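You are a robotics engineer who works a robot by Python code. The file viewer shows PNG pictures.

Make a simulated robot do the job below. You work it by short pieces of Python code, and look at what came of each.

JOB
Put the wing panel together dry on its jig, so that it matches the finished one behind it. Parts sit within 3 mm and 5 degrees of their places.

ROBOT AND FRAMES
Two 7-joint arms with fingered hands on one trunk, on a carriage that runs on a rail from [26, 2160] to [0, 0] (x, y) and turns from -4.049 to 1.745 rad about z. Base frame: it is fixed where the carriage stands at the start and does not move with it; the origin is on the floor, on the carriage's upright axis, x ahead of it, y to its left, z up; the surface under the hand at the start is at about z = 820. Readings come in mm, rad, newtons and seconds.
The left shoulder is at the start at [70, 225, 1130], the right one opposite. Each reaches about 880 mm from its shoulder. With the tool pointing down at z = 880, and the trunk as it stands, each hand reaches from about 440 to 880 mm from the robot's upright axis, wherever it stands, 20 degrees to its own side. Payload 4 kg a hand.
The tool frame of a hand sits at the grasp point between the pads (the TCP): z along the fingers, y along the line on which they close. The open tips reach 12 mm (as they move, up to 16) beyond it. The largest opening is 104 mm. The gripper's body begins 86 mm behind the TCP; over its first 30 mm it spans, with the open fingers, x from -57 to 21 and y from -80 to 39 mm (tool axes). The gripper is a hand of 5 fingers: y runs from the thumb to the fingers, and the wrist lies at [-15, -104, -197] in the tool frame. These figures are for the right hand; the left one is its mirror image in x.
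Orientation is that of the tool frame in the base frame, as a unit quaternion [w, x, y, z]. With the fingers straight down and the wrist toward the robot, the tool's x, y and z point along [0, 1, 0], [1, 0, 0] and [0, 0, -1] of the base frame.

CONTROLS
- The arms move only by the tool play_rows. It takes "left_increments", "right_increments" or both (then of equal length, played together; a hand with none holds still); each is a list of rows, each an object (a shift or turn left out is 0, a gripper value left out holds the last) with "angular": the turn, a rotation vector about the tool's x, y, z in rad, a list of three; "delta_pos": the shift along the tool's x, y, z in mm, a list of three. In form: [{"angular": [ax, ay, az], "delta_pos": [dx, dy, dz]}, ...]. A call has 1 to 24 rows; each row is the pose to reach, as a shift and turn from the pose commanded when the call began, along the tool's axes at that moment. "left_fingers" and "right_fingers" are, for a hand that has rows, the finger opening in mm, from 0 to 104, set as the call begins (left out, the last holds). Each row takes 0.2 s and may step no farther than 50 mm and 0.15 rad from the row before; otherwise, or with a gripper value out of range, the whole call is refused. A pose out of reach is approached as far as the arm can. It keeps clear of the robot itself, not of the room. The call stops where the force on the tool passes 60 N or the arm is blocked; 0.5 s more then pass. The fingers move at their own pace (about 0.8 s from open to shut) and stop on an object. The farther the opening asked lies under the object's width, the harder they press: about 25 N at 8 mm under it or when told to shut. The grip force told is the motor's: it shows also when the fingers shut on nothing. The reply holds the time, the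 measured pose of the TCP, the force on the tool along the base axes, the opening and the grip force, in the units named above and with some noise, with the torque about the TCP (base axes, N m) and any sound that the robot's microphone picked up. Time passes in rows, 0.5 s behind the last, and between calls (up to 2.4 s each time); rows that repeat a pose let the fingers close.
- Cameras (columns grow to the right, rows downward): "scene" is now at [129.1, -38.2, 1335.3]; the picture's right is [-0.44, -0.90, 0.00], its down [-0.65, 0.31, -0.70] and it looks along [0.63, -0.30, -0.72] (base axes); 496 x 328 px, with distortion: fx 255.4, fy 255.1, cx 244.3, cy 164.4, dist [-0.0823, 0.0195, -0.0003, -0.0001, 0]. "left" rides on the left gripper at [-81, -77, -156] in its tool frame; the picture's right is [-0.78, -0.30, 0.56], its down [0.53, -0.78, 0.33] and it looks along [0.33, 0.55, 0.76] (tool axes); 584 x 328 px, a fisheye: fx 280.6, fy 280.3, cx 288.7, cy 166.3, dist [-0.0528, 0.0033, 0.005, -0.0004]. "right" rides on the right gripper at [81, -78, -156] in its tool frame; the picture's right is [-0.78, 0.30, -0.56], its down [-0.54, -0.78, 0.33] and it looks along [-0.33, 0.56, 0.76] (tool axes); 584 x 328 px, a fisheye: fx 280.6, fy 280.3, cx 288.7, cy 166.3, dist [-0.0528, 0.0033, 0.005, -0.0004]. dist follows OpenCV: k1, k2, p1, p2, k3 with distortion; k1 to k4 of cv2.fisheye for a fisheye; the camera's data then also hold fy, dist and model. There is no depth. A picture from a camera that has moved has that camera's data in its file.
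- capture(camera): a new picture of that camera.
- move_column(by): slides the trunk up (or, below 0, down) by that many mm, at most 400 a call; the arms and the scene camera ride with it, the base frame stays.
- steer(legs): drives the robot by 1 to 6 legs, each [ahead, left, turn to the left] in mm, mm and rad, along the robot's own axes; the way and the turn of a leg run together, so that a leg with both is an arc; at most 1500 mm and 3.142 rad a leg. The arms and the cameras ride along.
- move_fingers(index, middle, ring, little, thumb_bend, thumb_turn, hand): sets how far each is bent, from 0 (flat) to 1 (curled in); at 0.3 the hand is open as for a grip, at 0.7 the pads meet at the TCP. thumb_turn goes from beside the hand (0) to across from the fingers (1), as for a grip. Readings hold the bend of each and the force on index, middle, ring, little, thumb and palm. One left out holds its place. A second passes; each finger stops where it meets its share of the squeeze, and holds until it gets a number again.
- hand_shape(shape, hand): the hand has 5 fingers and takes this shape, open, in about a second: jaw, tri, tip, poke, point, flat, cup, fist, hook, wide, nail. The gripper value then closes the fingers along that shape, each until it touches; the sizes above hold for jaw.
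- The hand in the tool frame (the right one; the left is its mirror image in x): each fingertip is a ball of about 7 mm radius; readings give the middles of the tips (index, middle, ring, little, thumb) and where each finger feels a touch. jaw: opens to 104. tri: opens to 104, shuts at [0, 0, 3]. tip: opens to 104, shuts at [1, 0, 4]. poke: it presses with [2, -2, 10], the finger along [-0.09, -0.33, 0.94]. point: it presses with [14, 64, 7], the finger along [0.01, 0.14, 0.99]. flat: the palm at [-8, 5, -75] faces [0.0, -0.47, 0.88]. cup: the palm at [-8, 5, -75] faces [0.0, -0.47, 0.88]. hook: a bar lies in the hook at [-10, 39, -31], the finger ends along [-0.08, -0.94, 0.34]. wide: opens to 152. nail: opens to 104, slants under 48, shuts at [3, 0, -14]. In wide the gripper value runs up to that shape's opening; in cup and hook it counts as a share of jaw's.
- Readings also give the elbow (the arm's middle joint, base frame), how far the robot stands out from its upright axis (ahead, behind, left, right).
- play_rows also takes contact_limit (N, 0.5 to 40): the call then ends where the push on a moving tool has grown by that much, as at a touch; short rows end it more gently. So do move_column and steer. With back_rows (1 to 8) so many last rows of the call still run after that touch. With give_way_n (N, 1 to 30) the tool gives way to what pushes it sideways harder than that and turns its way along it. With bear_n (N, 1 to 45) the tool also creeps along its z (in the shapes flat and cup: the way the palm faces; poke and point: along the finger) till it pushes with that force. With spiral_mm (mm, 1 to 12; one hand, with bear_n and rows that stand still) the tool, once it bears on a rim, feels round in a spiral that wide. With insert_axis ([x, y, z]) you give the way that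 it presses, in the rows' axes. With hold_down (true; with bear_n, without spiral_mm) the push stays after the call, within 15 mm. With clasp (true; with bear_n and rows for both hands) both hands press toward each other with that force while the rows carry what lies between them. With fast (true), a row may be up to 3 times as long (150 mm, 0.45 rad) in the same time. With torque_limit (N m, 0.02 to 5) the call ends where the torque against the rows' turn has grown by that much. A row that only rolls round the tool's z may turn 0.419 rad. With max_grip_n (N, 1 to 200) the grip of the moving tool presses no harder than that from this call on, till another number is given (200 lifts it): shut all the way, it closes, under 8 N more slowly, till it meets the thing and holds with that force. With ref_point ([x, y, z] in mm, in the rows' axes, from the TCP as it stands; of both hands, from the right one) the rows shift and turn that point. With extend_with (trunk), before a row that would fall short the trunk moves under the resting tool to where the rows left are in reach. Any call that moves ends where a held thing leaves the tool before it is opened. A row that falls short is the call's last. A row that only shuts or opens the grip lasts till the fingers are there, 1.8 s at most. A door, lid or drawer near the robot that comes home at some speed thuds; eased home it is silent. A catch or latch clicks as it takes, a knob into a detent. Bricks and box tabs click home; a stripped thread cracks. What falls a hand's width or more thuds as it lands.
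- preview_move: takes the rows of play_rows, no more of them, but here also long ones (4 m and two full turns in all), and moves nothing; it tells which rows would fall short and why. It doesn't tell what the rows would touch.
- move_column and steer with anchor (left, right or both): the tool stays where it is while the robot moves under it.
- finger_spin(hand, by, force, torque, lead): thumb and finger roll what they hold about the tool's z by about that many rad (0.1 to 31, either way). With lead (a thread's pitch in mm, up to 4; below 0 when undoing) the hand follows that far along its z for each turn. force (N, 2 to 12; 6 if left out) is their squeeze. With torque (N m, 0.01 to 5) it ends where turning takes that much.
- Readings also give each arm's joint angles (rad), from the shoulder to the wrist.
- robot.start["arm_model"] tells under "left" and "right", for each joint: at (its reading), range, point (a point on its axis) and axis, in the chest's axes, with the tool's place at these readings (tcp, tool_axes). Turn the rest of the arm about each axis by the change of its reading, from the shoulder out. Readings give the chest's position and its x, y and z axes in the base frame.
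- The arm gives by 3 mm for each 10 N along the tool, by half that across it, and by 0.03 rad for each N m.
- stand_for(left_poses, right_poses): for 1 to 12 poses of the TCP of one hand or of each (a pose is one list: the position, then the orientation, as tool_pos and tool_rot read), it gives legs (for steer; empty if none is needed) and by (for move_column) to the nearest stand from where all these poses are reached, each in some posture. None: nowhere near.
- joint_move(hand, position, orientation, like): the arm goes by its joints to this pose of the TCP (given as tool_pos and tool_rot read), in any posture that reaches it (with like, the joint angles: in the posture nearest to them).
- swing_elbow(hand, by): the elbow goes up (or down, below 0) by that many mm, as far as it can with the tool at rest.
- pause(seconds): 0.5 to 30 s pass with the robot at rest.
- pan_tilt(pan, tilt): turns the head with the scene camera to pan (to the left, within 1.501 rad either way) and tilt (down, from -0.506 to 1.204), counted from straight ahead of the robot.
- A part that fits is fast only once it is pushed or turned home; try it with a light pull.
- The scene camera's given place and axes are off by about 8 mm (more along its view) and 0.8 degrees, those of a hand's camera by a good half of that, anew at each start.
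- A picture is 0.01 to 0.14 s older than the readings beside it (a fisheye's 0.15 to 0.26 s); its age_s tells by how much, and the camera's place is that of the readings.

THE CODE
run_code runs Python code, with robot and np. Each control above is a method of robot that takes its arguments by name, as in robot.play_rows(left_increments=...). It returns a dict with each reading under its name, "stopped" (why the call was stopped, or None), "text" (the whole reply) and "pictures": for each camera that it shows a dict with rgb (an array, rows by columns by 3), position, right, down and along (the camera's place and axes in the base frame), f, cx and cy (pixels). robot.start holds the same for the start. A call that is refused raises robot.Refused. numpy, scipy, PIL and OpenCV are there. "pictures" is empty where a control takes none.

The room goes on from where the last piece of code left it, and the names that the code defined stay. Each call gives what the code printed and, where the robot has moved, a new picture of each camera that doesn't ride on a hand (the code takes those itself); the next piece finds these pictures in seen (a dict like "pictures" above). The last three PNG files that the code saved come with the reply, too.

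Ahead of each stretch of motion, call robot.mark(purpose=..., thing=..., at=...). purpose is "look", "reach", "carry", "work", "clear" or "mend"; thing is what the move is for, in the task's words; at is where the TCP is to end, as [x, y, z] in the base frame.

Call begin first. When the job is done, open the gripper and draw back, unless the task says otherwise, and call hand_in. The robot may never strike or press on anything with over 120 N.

Request:
begin()

```text
The code runs in /workdir/runs/start0.
clock: 0.0
left_tool_pos: [620.3, 79.3, 1083.4]
left_tool_rot: [-0.001, 0.707, 0.707, 0.001]
left_ft_force: [0.4, -0.2, 0.5]
left_torque: [-0.01, 0.0, -0.01]
left_finger_gap: 103.6
left_grip_force: 0.1
left_shape: jaw
left_bend: [0.3, 0.3, 0.3, 0.3, 0.3, 0.97]
left_finger forces: [0.1, 0.1, 0.0, 0.0, 0.0, 0.0]
left_fingertips: [[-6.5, 58.4, 2.6], [11.0, 59.4, 3.8], [27.2, 60.4, 0.2], [43.2, 56.7, -19.0], [0.8, -58.4, 2.0]]
left_joint angles: [1.253, 0.162, -0.592, 1.602, 0.494, -2.011, 0.661]
left_elbow: [395.5, 269.6, 1040.0]
right_tool_pos: [443.0, -440.4, 1093.2]
right_tool_rot: [0.0, 0.707, 0.707, 0.0]
right_ft_force: [0.4, -0.4, -0.4]
right_torque: [0.02, 0.01, -0.01]
right_finger_gap: 104.1
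right_grip_force: 0.0
right_shape: jaw
right_bend: [0.3, 0.3, 0.3, 0.3, 0.3, 0.97]
right_finger forces: [0.1, 0.0, 0.1, 0.0, 0.0, 0.0]
right_fingertips: [[5.2, 58.3, 3.2], [-10.3, 59.5, 4.4], [-28.7, 59.7, -0.2], [-43.0, 57.4, -18.4], [-0.3, -58.4, 1.8]]
right_joint angles: [0.058, 1.517, 0.513, 2.009, 1.497, -1.522, 0.41]
right_elbow: [90.2, -564.2, 1125.2]
trunk travel left (down, up): [-625.0, 315.0]
robot x, y, heading: [-1.0, -3.7, 0.002]
stands out: [696.0, 228.0, 2382.0, 630.0]
chest position: [0.5, -0.9, 1130.3]
chest axes: [[1.0, 0.0, 0.0], [0.0, 1.0, 0.0], [0.0, 0.0, 1.0]]
head pan, tilt: [-0.452, 0.801]
at 0 s; pictures: scene
```

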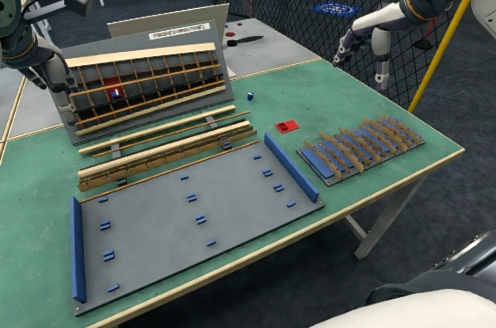

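```python
import numpy as np, cv2
from PIL import Image
print(robot.start.keys())
def save(pic,name,scale=2,crop=None):
    im=pic['rgb']
    if crop is not None:
        x0,y0,x1,y1=crop; im=im[y0:y1,x0:x1]
    im=cv2.resize(im,None,fx=scale,fy=scale,interpolation=cv2.INTER_CUBIC)
    Image.fromarray(im).save(name)
P={}
for c in ['scene','left','right']:
    r=robot.capture(camera=c)
    P[c]=r['pictures'][c]
    print(c,{k:v for k,v in P[c].items() if k!='rgb'})
save(P['scene'],'s.png',3);save(P['left'],'l.png',2.5);save(P['right'],'r.png',2.5)
print(robot.start['arm_model'])
```

```text
dict_keys(['stopped', 'text', 'clock', 'left_tool_pos', 'left_tool_rot', 'left_ft_force', 'left_torque', 'left_finger_gap', 'left_grip_force', 'left_shape', 'left_bend', 'left_finger forces', 'left_fingertips', 'left_joint angles', 'left_elbow', 'right_tool_pos', 'right_tool_rot', 'right_ft_force', 'right_torque', 'right_finger_gap', 'right_grip_force', 'right_shape', 'right_bend', 'right_finger forces', 'right_fingertips', 'right_joint angles', 'right_elbow', 'trunk travel left (down, up)', 'robot x, y, heading', 'stands out', 'chest position', 'chest axes', 'head pan, tilt', 'pictures', 'arm_model'])
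scene {'position': array([ 129.1,  -38.2, 1335.3]), 'right': array([-0.4368, -0.8996,  0.    ]), 'down': array([-0.6457,  0.3135, -0.6963]), 'along': array([ 0.6264, -0.3041, -0.7177]), 'f': 255.4, 'cx': 244.3, 'cy': 164.4, 'fy': 255.1, 'dist': array([-0.0823,  0.0195, -0.0003, -0.0001,  0.    ]), 'model': 'radial', 'age_s': 0.023}
left {'position': array([ 5.4370e+02, -1.1000e+00,  1.2385e+03]), 'right': array([-0.2967, -0.7754, -0.5574]), 'down': array([-0.7769,  0.5354, -0.3312]), 'along': array([ 0.5553,  0.3348, -0.7613]), 'f': 280.6, 'cx': 288.7, 'cy': 166.3, 'fy': 280.3, 'dist': array([-0.0528,  0.0033,  0.005 , -0.0004]), 'model': 'fisheye', 'age_s': 0.232}
right {'position': array([ 366.2, -359.5, 1248.6]), 'right': array([ 0.2981, -0.7746,  0.5578]), 'down': array([-0.7766, -0.5366, -0.3302]), 'along': array([ 0.5551, -0.3347, -0.7614]), 'f': 280.6, 'cx': 288.7, 'cy': 166.3, 'fy': 280.3, 'dist': array([-0.0528,  0.0033,  0.005 , -0.0004]), 'model': 'fisheye', 'age_s': 0.186}
{'left': {'at': [1.2535, 0.16232, -0.59254, 1.60151, 0.49358, -2.0101, 0.66148], 'range': [[-1.15192, 2.96706], [-0.40143, 2.56563], [-2.56563, 2.56563], [0.03491, 2.51327], [-2.86234, 2.86234], [-2.00713, 2.00713], [-3.00197, 3.00197]], 'point': [[70.0, 155.0, 0.0], [70.0, 225.0, 0.0], [165.6, 241.5, -31.4], [395.7, 268.9, -89.5], [446.9, 214.9, -16.4], [515.6, 93.9, 151.0], [548.6, 93.9, 107.0]], 'axis': [[0.0, -1.0, 0.0], [0.312, 0.0, 0.9501], [-0.9376, -0.1615, 0.3079], [-0.0469, -0.8186, -0.5724], [-0.3155, 0.5558, -0.7691], [-0.4903, -0.7894, -0.3694], [-0.6012, -0.0005, 0.7991]], 'slides': [False, False, False, False, False, False, False], 'tcp': [619.9, 79.0, -46.4], 'tool_axes': [[-0.0007, 1.0, 0.0001], [1.0, 0.0007, -0.0008], [-0.0008, 0.0001, -1.0]]}, 'right': {'at': [0.05742, 1.51721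, 0.5133, 2.00835, 1.49819, -1.52123, 0.4105], 'range': [[-1.15192, 2.96706], [-0.40143, 2.56563], [-2.56563, 2.56563], [0.03491, 2.51327], [-2.86234, 2.86234], [-2.00713, 2.00713], [-3.00197, 3.00197]], 'point': [[70.0, -155.0, 0.0], [70.0, -225.0, 0.0], [70.3, -326.9, -5.5], [87.9, -565.0, -7.4], [173.0, -542.5, 48.6], [338.6, -455.6, 159.8], [371.6, -455.6, 115.9]], 'axis': [[0.0, -1.0, 0.0], [-0.9984, 0.0, -0.0574], [0.0031, -0.9986, -0.0535], [-0.5401, -0.0467, 0.8403], [0.761, 0.3993, 0.5113], [0.3193, -0.9166, 0.2406], [0.6017, 0.0, -0.7987]], 'slides': [False, False, False, False, False, False, False], 'tcp': [443.0, -440.6, -37.4], 'tool_axes': [[-0.0007, 1.0, -0.0005], [1.0, 0.0007, -0.0001], [-0.0001, -0.0005, -1.0]]}}
at 0 s; pictures: s.png, l.png, r.png
```

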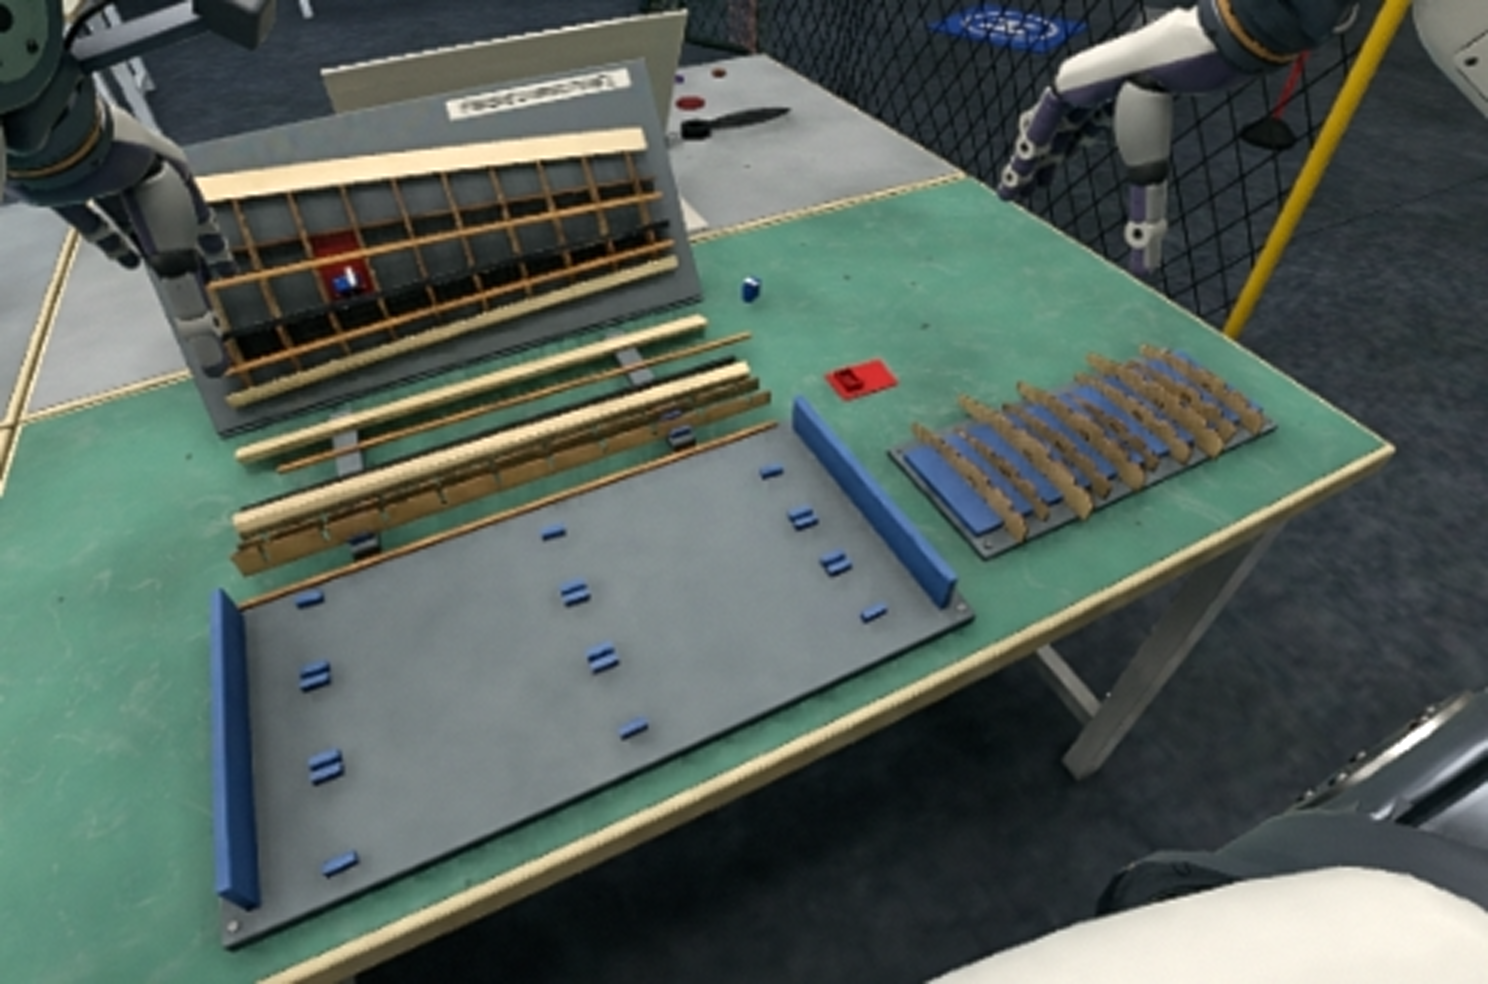

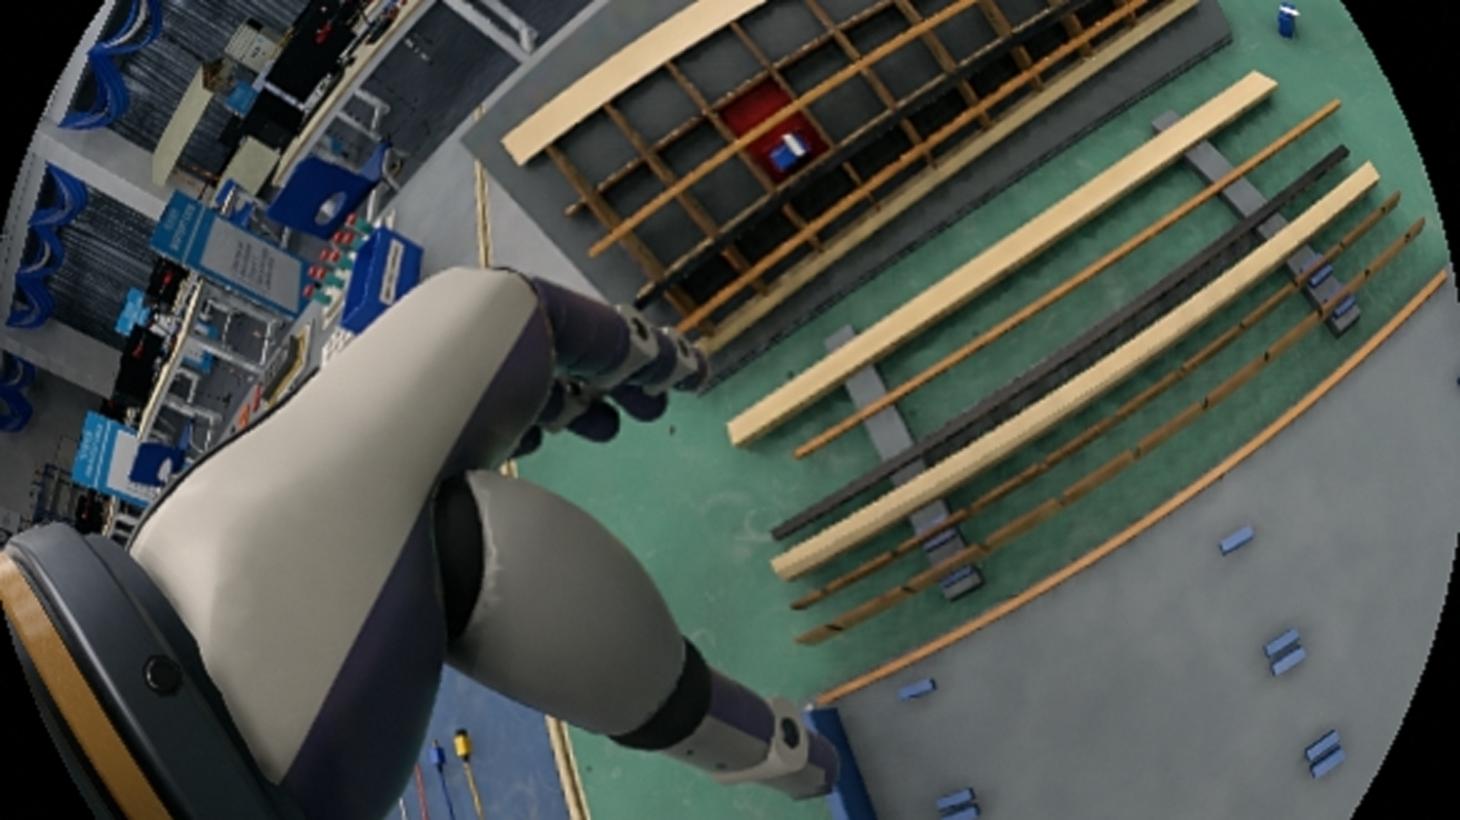

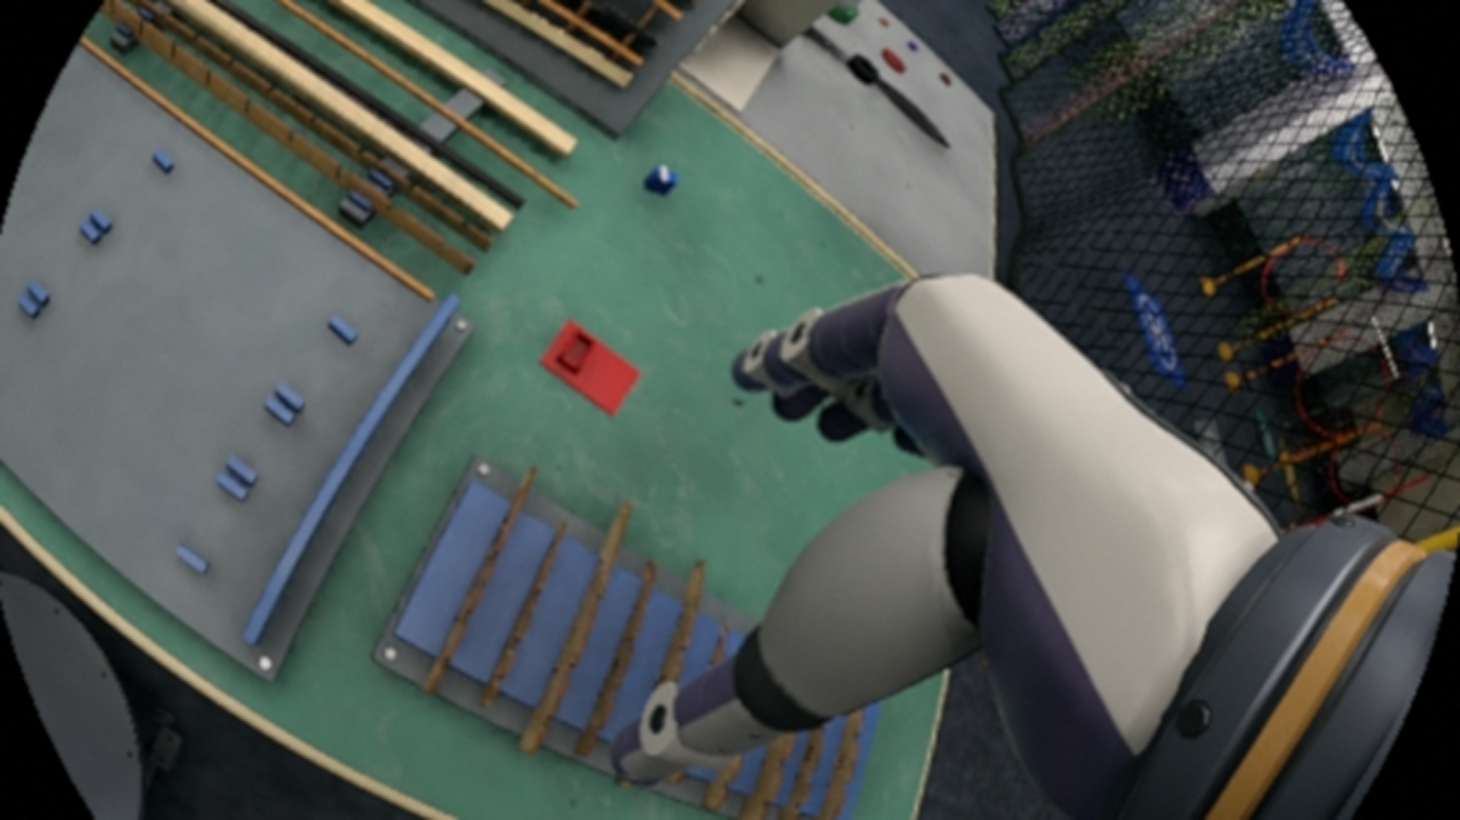

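```python
lib = r'''
import numpy as np, cv2
from PIL import Image, ImageDraw
from scipy.spatial.transform import Rotation as Rot
def camR(p): return np.array([p['right'],p['down'],p['along']],float)
def proj(p,X):
    X=np.asarray(X,float); sh=X.shape[:-1]; X=X.reshape(-1,3)
    c=(X-p['position'])@camR(p).T
    d=p['dist']
    if p['model']=='fisheye':
        r=np.hypot(c[:,0],c[:,1]); th=np.arctan2(r,c[:,2])
        thd=th*(1+d[0]*th**2+d[1]*th**4+d[2]*th**6+d[3]*th**8)
        s=thd/np.maximum(r,1e-9); x=c[:,0]*s; y=c[:,1]*s
    else:
        z=np.maximum(c[:,2],1e-3)
        a=c[:,0]/z;b=c[:,1]/z;r2=a*a+b*b
        k=1+d[0]*r2+d[1]*r2**2+d[4]*r2**3
        x=a*k+2*d[2]*a*b+d[3]*(r2+2*a*a); y=b*k+d[2]*(r2+2*b*b)+2*d[3]*a*b
    return np.stack([p['f']*x+p['cx'],p['fy']*y+p['cy']],-1).reshape(sh+(2,))
def ray(p,uv):
    uv=np.asarray(uv,float); sh=uv.shape[:-1]; uv=uv.reshape(-1,2)
    x=(uv[:,0]-p['cx'])/p['f'];y=(uv[:,1]-p['cy'])/p['fy'];d=p['dist']
    if p['model']=='fisheye':
        thd=np.hypot(x,y);th=thd.copy()
        for i in range(20): th=thd/(1+d[0]*th**2+d[1]*th**4+d[2]*th**6+d[3]*th**8)
        s=np.sin(th)/np.maximum(thd,1e-9); c=np.stack([x*s,y*s,np.cos(th)],-1)
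    else:
        a=x.copy();b=y.copy()
        for i in range(30):
            r2=a*a+b*b;k=1+d[0]*r2+d[1]*r2**2+d[4]*r2**3
            a=(x-(2*d[2]*a*b+d[3]*(r2+2*a*a)))/k;b=(y-(d[2]*(r2+2*b*b)+2*d[3]*a*b))/k
        c=np.stack([a,b,np.ones_like(a)],-1);c/=np.linalg.norm(c,axis=1)[:,None]
    return (c@camR(p)).reshape(sh+(3,))
def onz(p,uv,z):
    d=ray(p,uv);t=(z-p['position'][2])/d[...,2]
    return p['position']+d*t[...,None]
def tri(obs):
    A=np.zeros((3,3));b=np.zeros(3)
    for p,uv in obs:
        d=ray(p,uv);M=np.eye(3)-np.outer(d,d);A+=M;b+=M@p['position']
    X=np.linalg.solve(A,b)
    return X,[np.round(proj(p,X)-np.array(uv),1) for p,uv in obs]
def avgcap(robot,c,n=6):
    acc=None
    for i in range(n):
        p=robot.capture(camera=c)['pictures'][c]
        acc=p['rgb'].astype(np.float32) if acc is None else acc+p['rgb']
    p=dict(p);p['rgb']=acc/n
    R=camR(p);U,S,Vt=np.linalg.svd(R);R=U@Vt;p['right'],p['down'],p['along']=R
    return p
def u8(im,gain=1,gamma=1):
    im=np.clip(np.asarray(im,np.float32)*gain/255,0,1)**gamma
    return (im*255).astype(np.uint8)
def crop(p,name,box=None,scale=3,gain=1,gamma=1,grid=10,pts=None,lines=None):
    im=np.asarray(p['rgb'],np.float32)
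    if box is None: box=(0,0,im.shape[1],im.shape[0])
    x0,y0,x1,y1=box
    im=cv2.resize(im[y0:y1,x0:x1],None,fx=scale,fy=scale,interpolation=cv2.INTER_LANCZOS4)
    I=Image.fromarray(u8(im,gain,gamma));D=ImageDraw.Draw(I)
    f=lambda u,v:((u-x0+.5)*scale-.5,(v-y0+.5)*scale-.5)
    if grid:
        for u in range(-(-x0//grid)*grid,x1,grid):
            X=f(u,0)[0];D.line([X,0,X,6],fill=(255,255,0));D.text((X+1,6),str(u),fill=(255,255,0))
        for v in range(-(-y0//grid)*grid,y1,grid):
            Y=f(0,v)[1];D.line([0,Y,6,Y],fill=(255,255,0));D.text((8,Y-5),str(v),fill=(255,255,0))
    if pts is not None:
        for u,v in pts:
            X,Y=f(u,v);D.ellipse([X-2,Y-2,X+2,Y+2],outline=(255,0,255))
    if lines is not None:
        for L in lines: D.line([f(u,v) for u,v in L],fill=(0,255,255))
    if name: I.save(name)
    return I
def plane(p,O,eu,ev,ur,vr,s=3):
    us=np.arange(ur[0],ur[1],np.sign(ur[1]-ur[0])/s);vs=np.arange(vr[0],vr[1],np.sign(vr[1]-vr[0])/s)
    U,V=np.meshgrid(us,vs)
    X=np.asarray(O,float)+U[...,None]*np.asarray(eu,float)+V[...,None]*np.asarray(ev,float)
    uv=proj(p,X).astype(np.float32)
    return cv2.remap(np.asarray(p['rgb'],np.float32),uv[...,0],uv[...,1],cv2.INTER_CUBIC)
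def planeI(p,O,eu,ev,ur,vr,s=3,grid=20,gain=1,gamma=1,name=None,full=False):
    I=Image.fromarray(u8(plane(p,O,eu,ev,ur,vr,s),gain,gamma));D=ImageDraw.Draw(I)
    for u in range(int(np.ceil(min(ur)/grid))*grid,int(max(ur)),grid):
        X=abs(u-ur[0])*s;D.line([X,0,X,I.size[1] if full else 6],fill=(255,255,0));D.text((X+1,6),str(u),fill=(255,255,0))
    for v in range(int(np.ceil(min(vr)/grid))*grid,int(max(vr)),grid):
        Y=abs(v-vr[0])*s;D.line([0,Y,I.size[0] if full else 6,Y],fill=(255,255,0));D.text((8,Y-5),str(v),fill=(255,255,0))
    if name: I.save(name)
    return I
def ortho(p,z,xr,yr,s=3,**k):
    # picture: right = -y, up = +x
    return planeI(p,[0,0,z],[0,1,0],[1,0,0],(max(yr),min(yr)),(max(xr),min(xr)),s,**k)
def stack(Is,name,vert=True):
    if vert:
        W=max(i.size[0] for i in Is);H=sum(i.size[1] for i in Is)
    else:
        W=sum(i.size[0] for i in Is);H=max(i.size[1] for i in Is)
    O=Image.new('RGB',(W,H));o=0
    for i in Is:
        O.paste(i,(0,o) if vert else (o,0));o+=i.size[1] if vert else i.size[0]
    O.save(name);return O
'''
open('lib.py','w').write(lib); exec(lib)
np.set_printoptions(precision=2,suppress=True,linewidth=160)
S0=avgcap(robot,'scene',12);L0=avgcap(robot,'left',12);R0=avgcap(robot,'right',12)
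crop(S0,'a.png',(50,10,260,150),7)
crop(L0,'b.png',(180,0,500,170),5,gamma=0.7)
crop(S0,'c.png',(270,100,440,200),9)
```

```text
at 0 s; pictures: a.png, b.png, c.png
```

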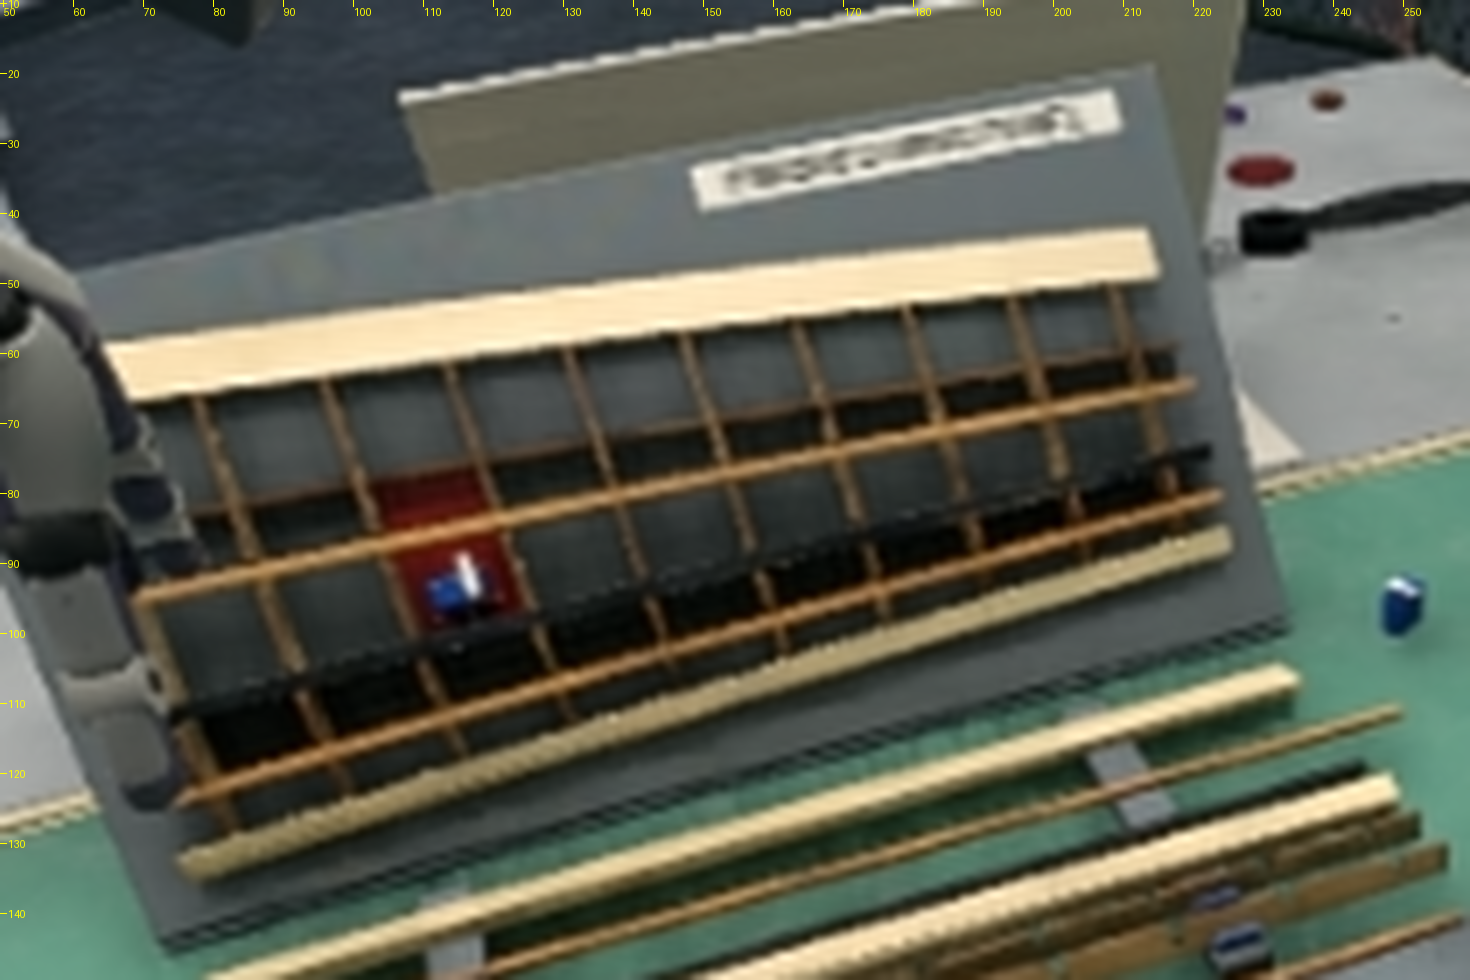

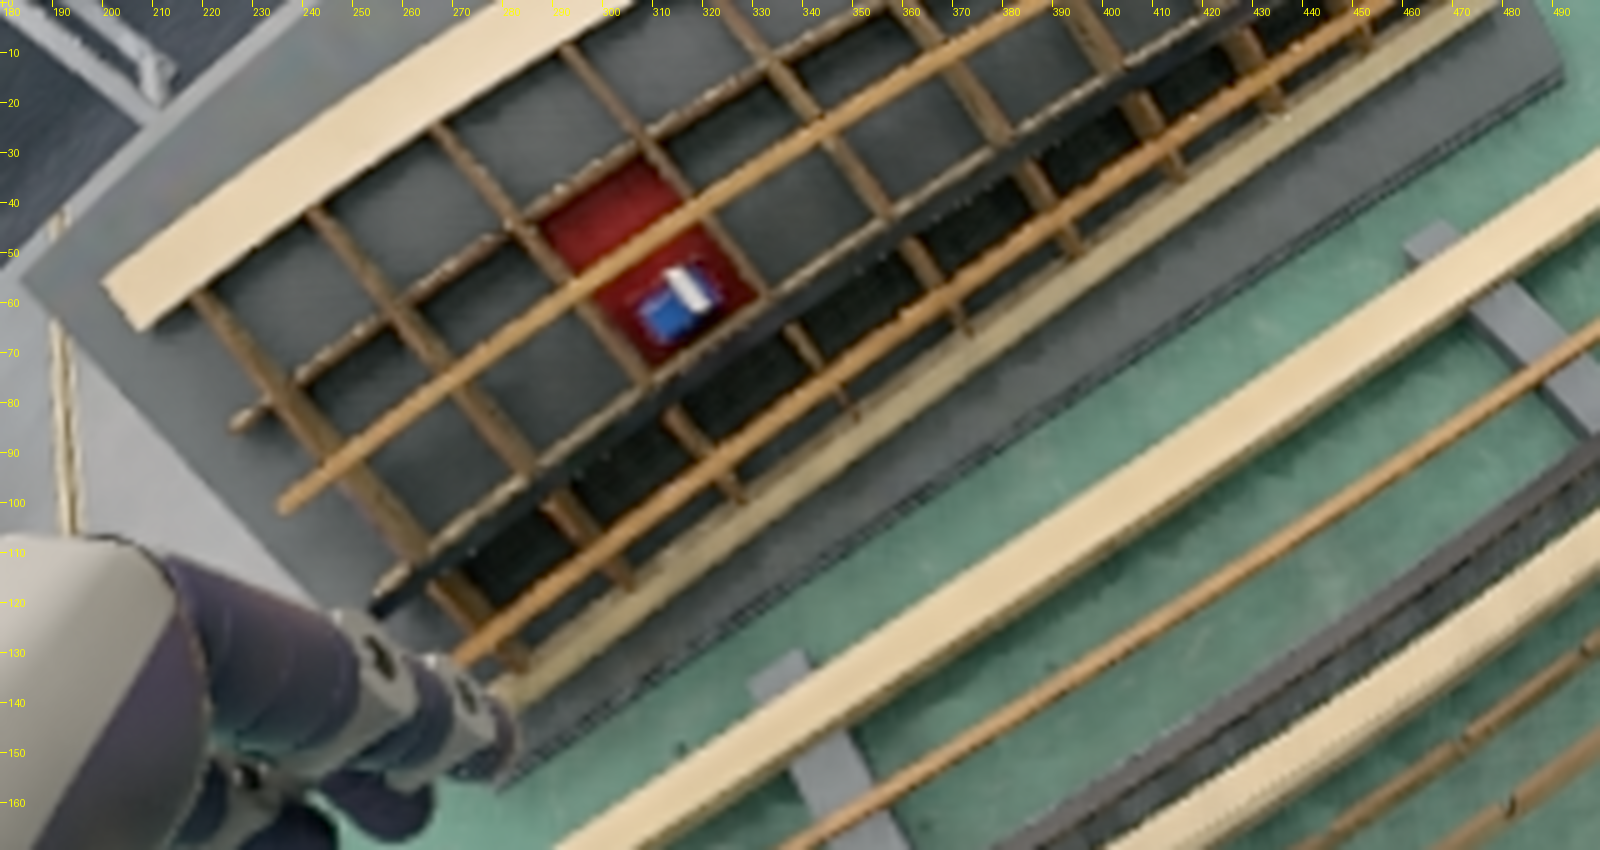

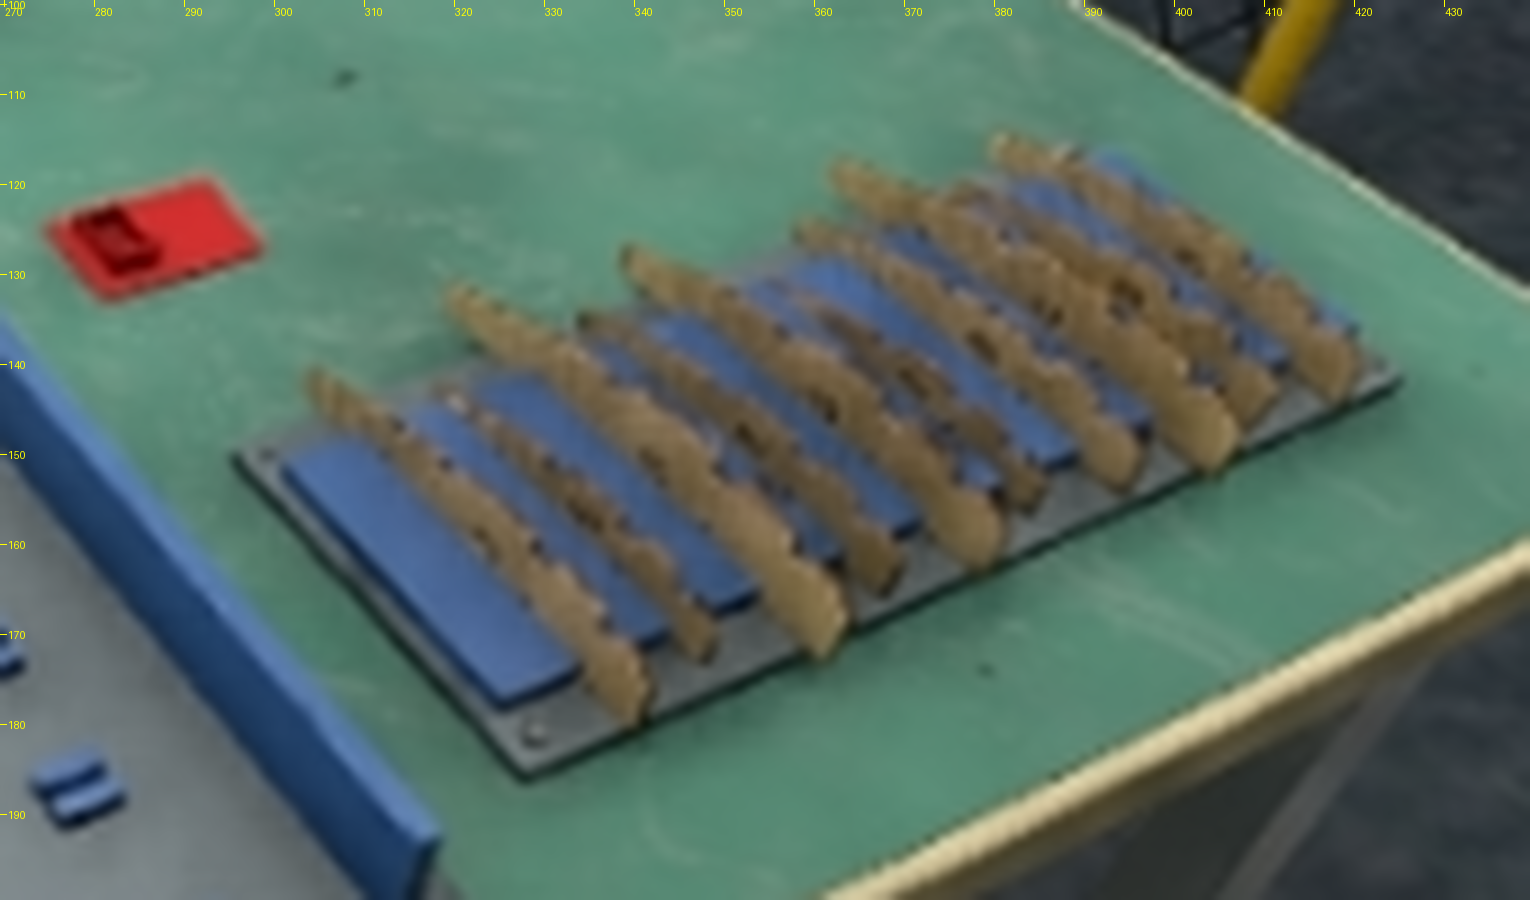

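```python
ortho(S0,826,(230,900),(-800,320),1.4,grid=50,name='a.png')
ortho(L0,835,(480,900),(-330,300),2.5,grid=20,name='b.png')
ortho(R0,830,(230,800),(-760,-100),2.2,grid=20,name='c.png')
```

```text
at 0 s; pictures: a.png, b.png, c.png
```

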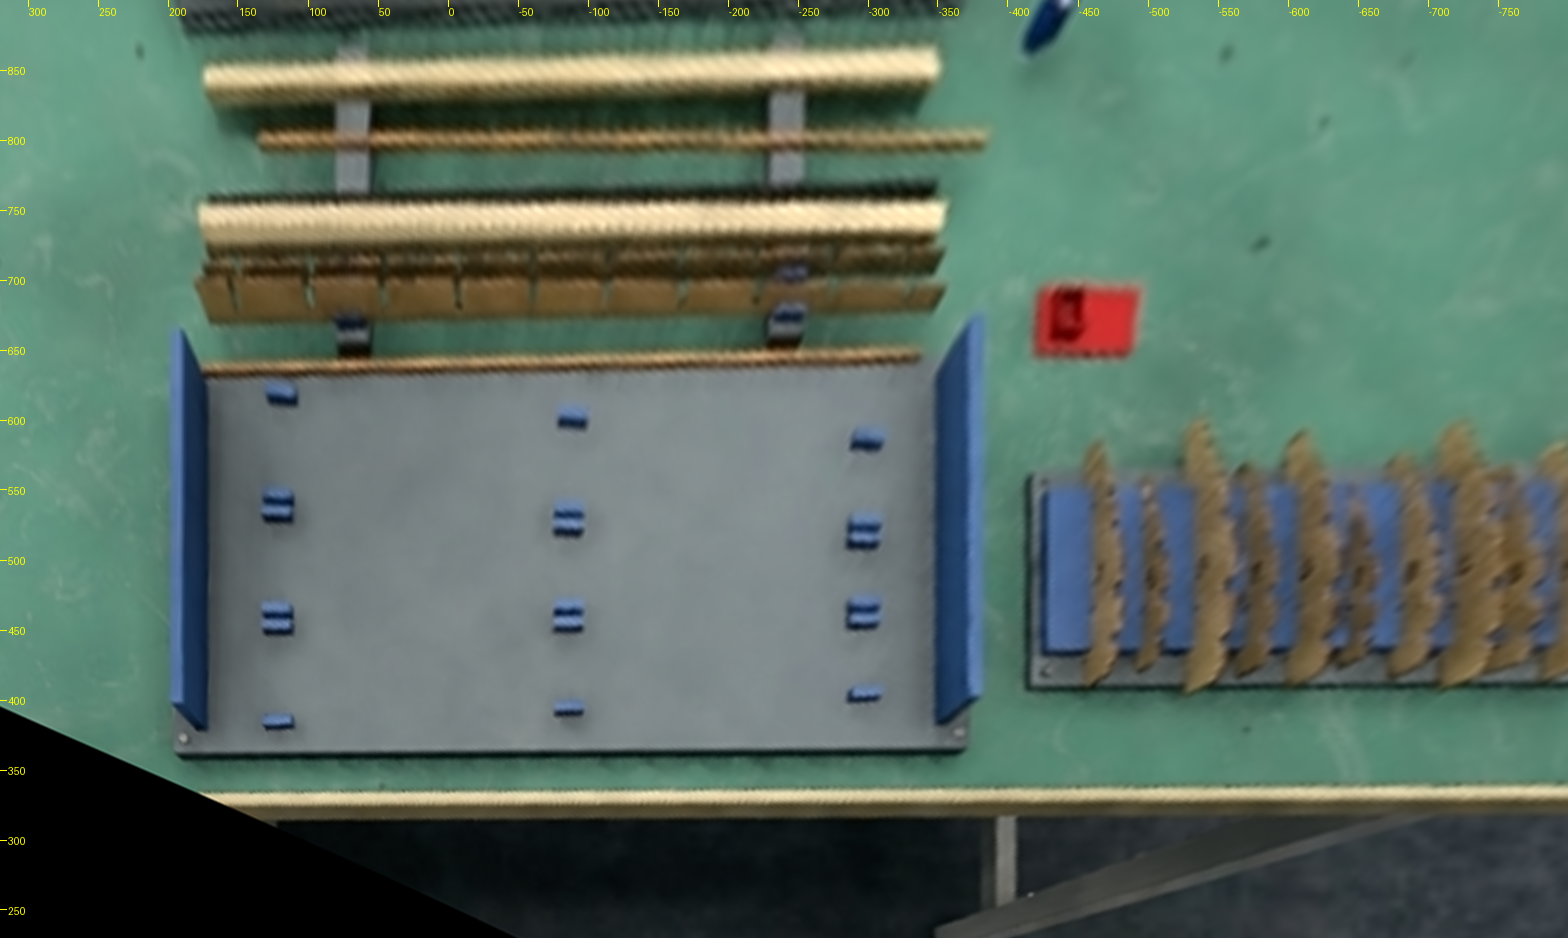

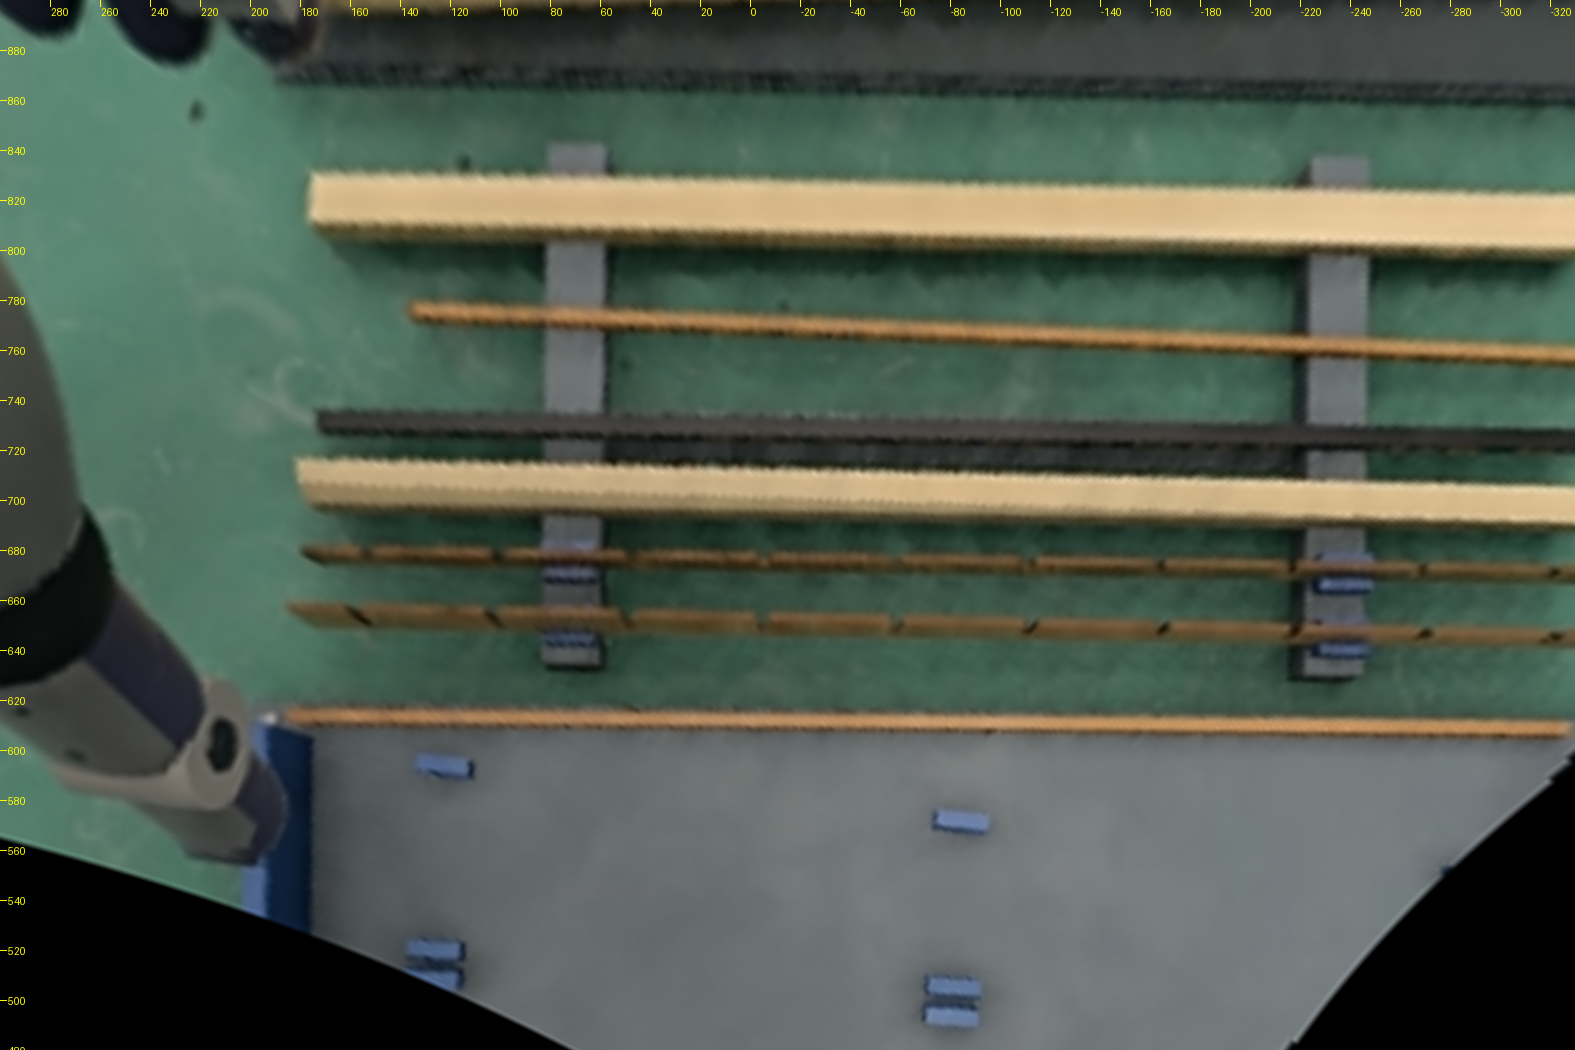

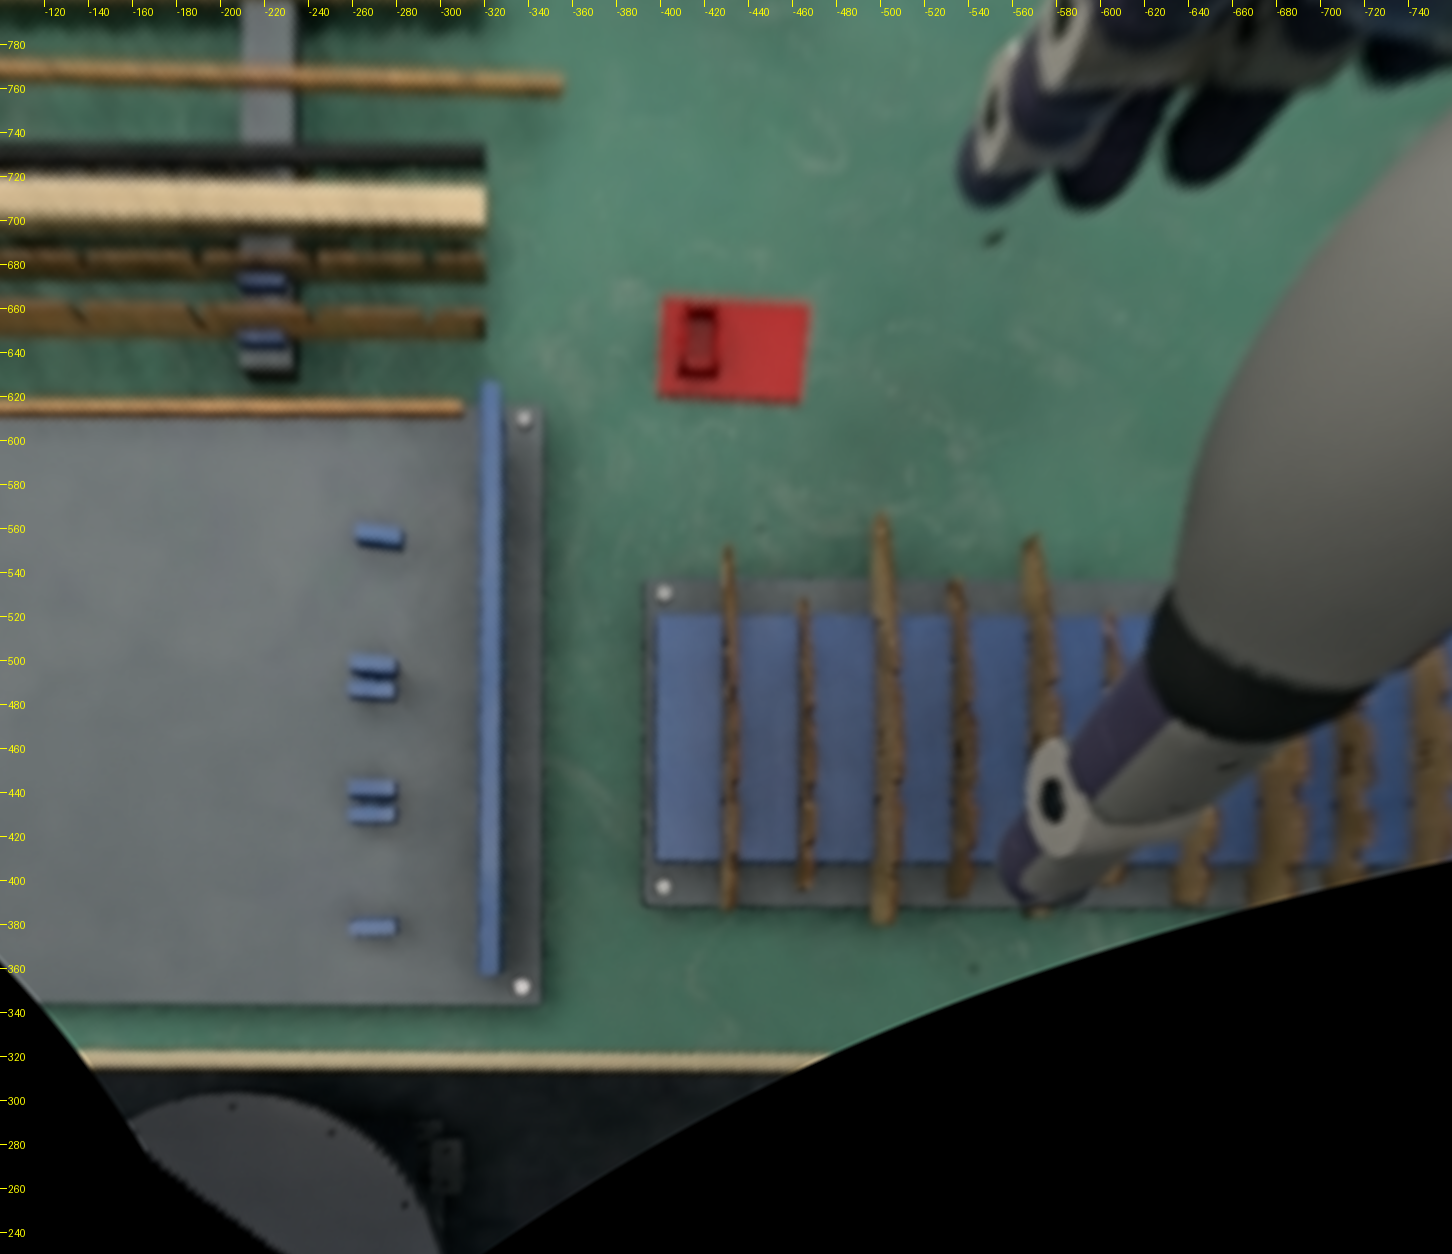

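```python
crop(S0,'a.png',(60,140,200,240),11)
crop(S0,'b.png',(190,95,340,215),10)
crop(L0,'c.png',(280,140,440,328),7,gamma=0.8)
```

```text
at 0 s; pictures: a.png, b.png, c.png
```

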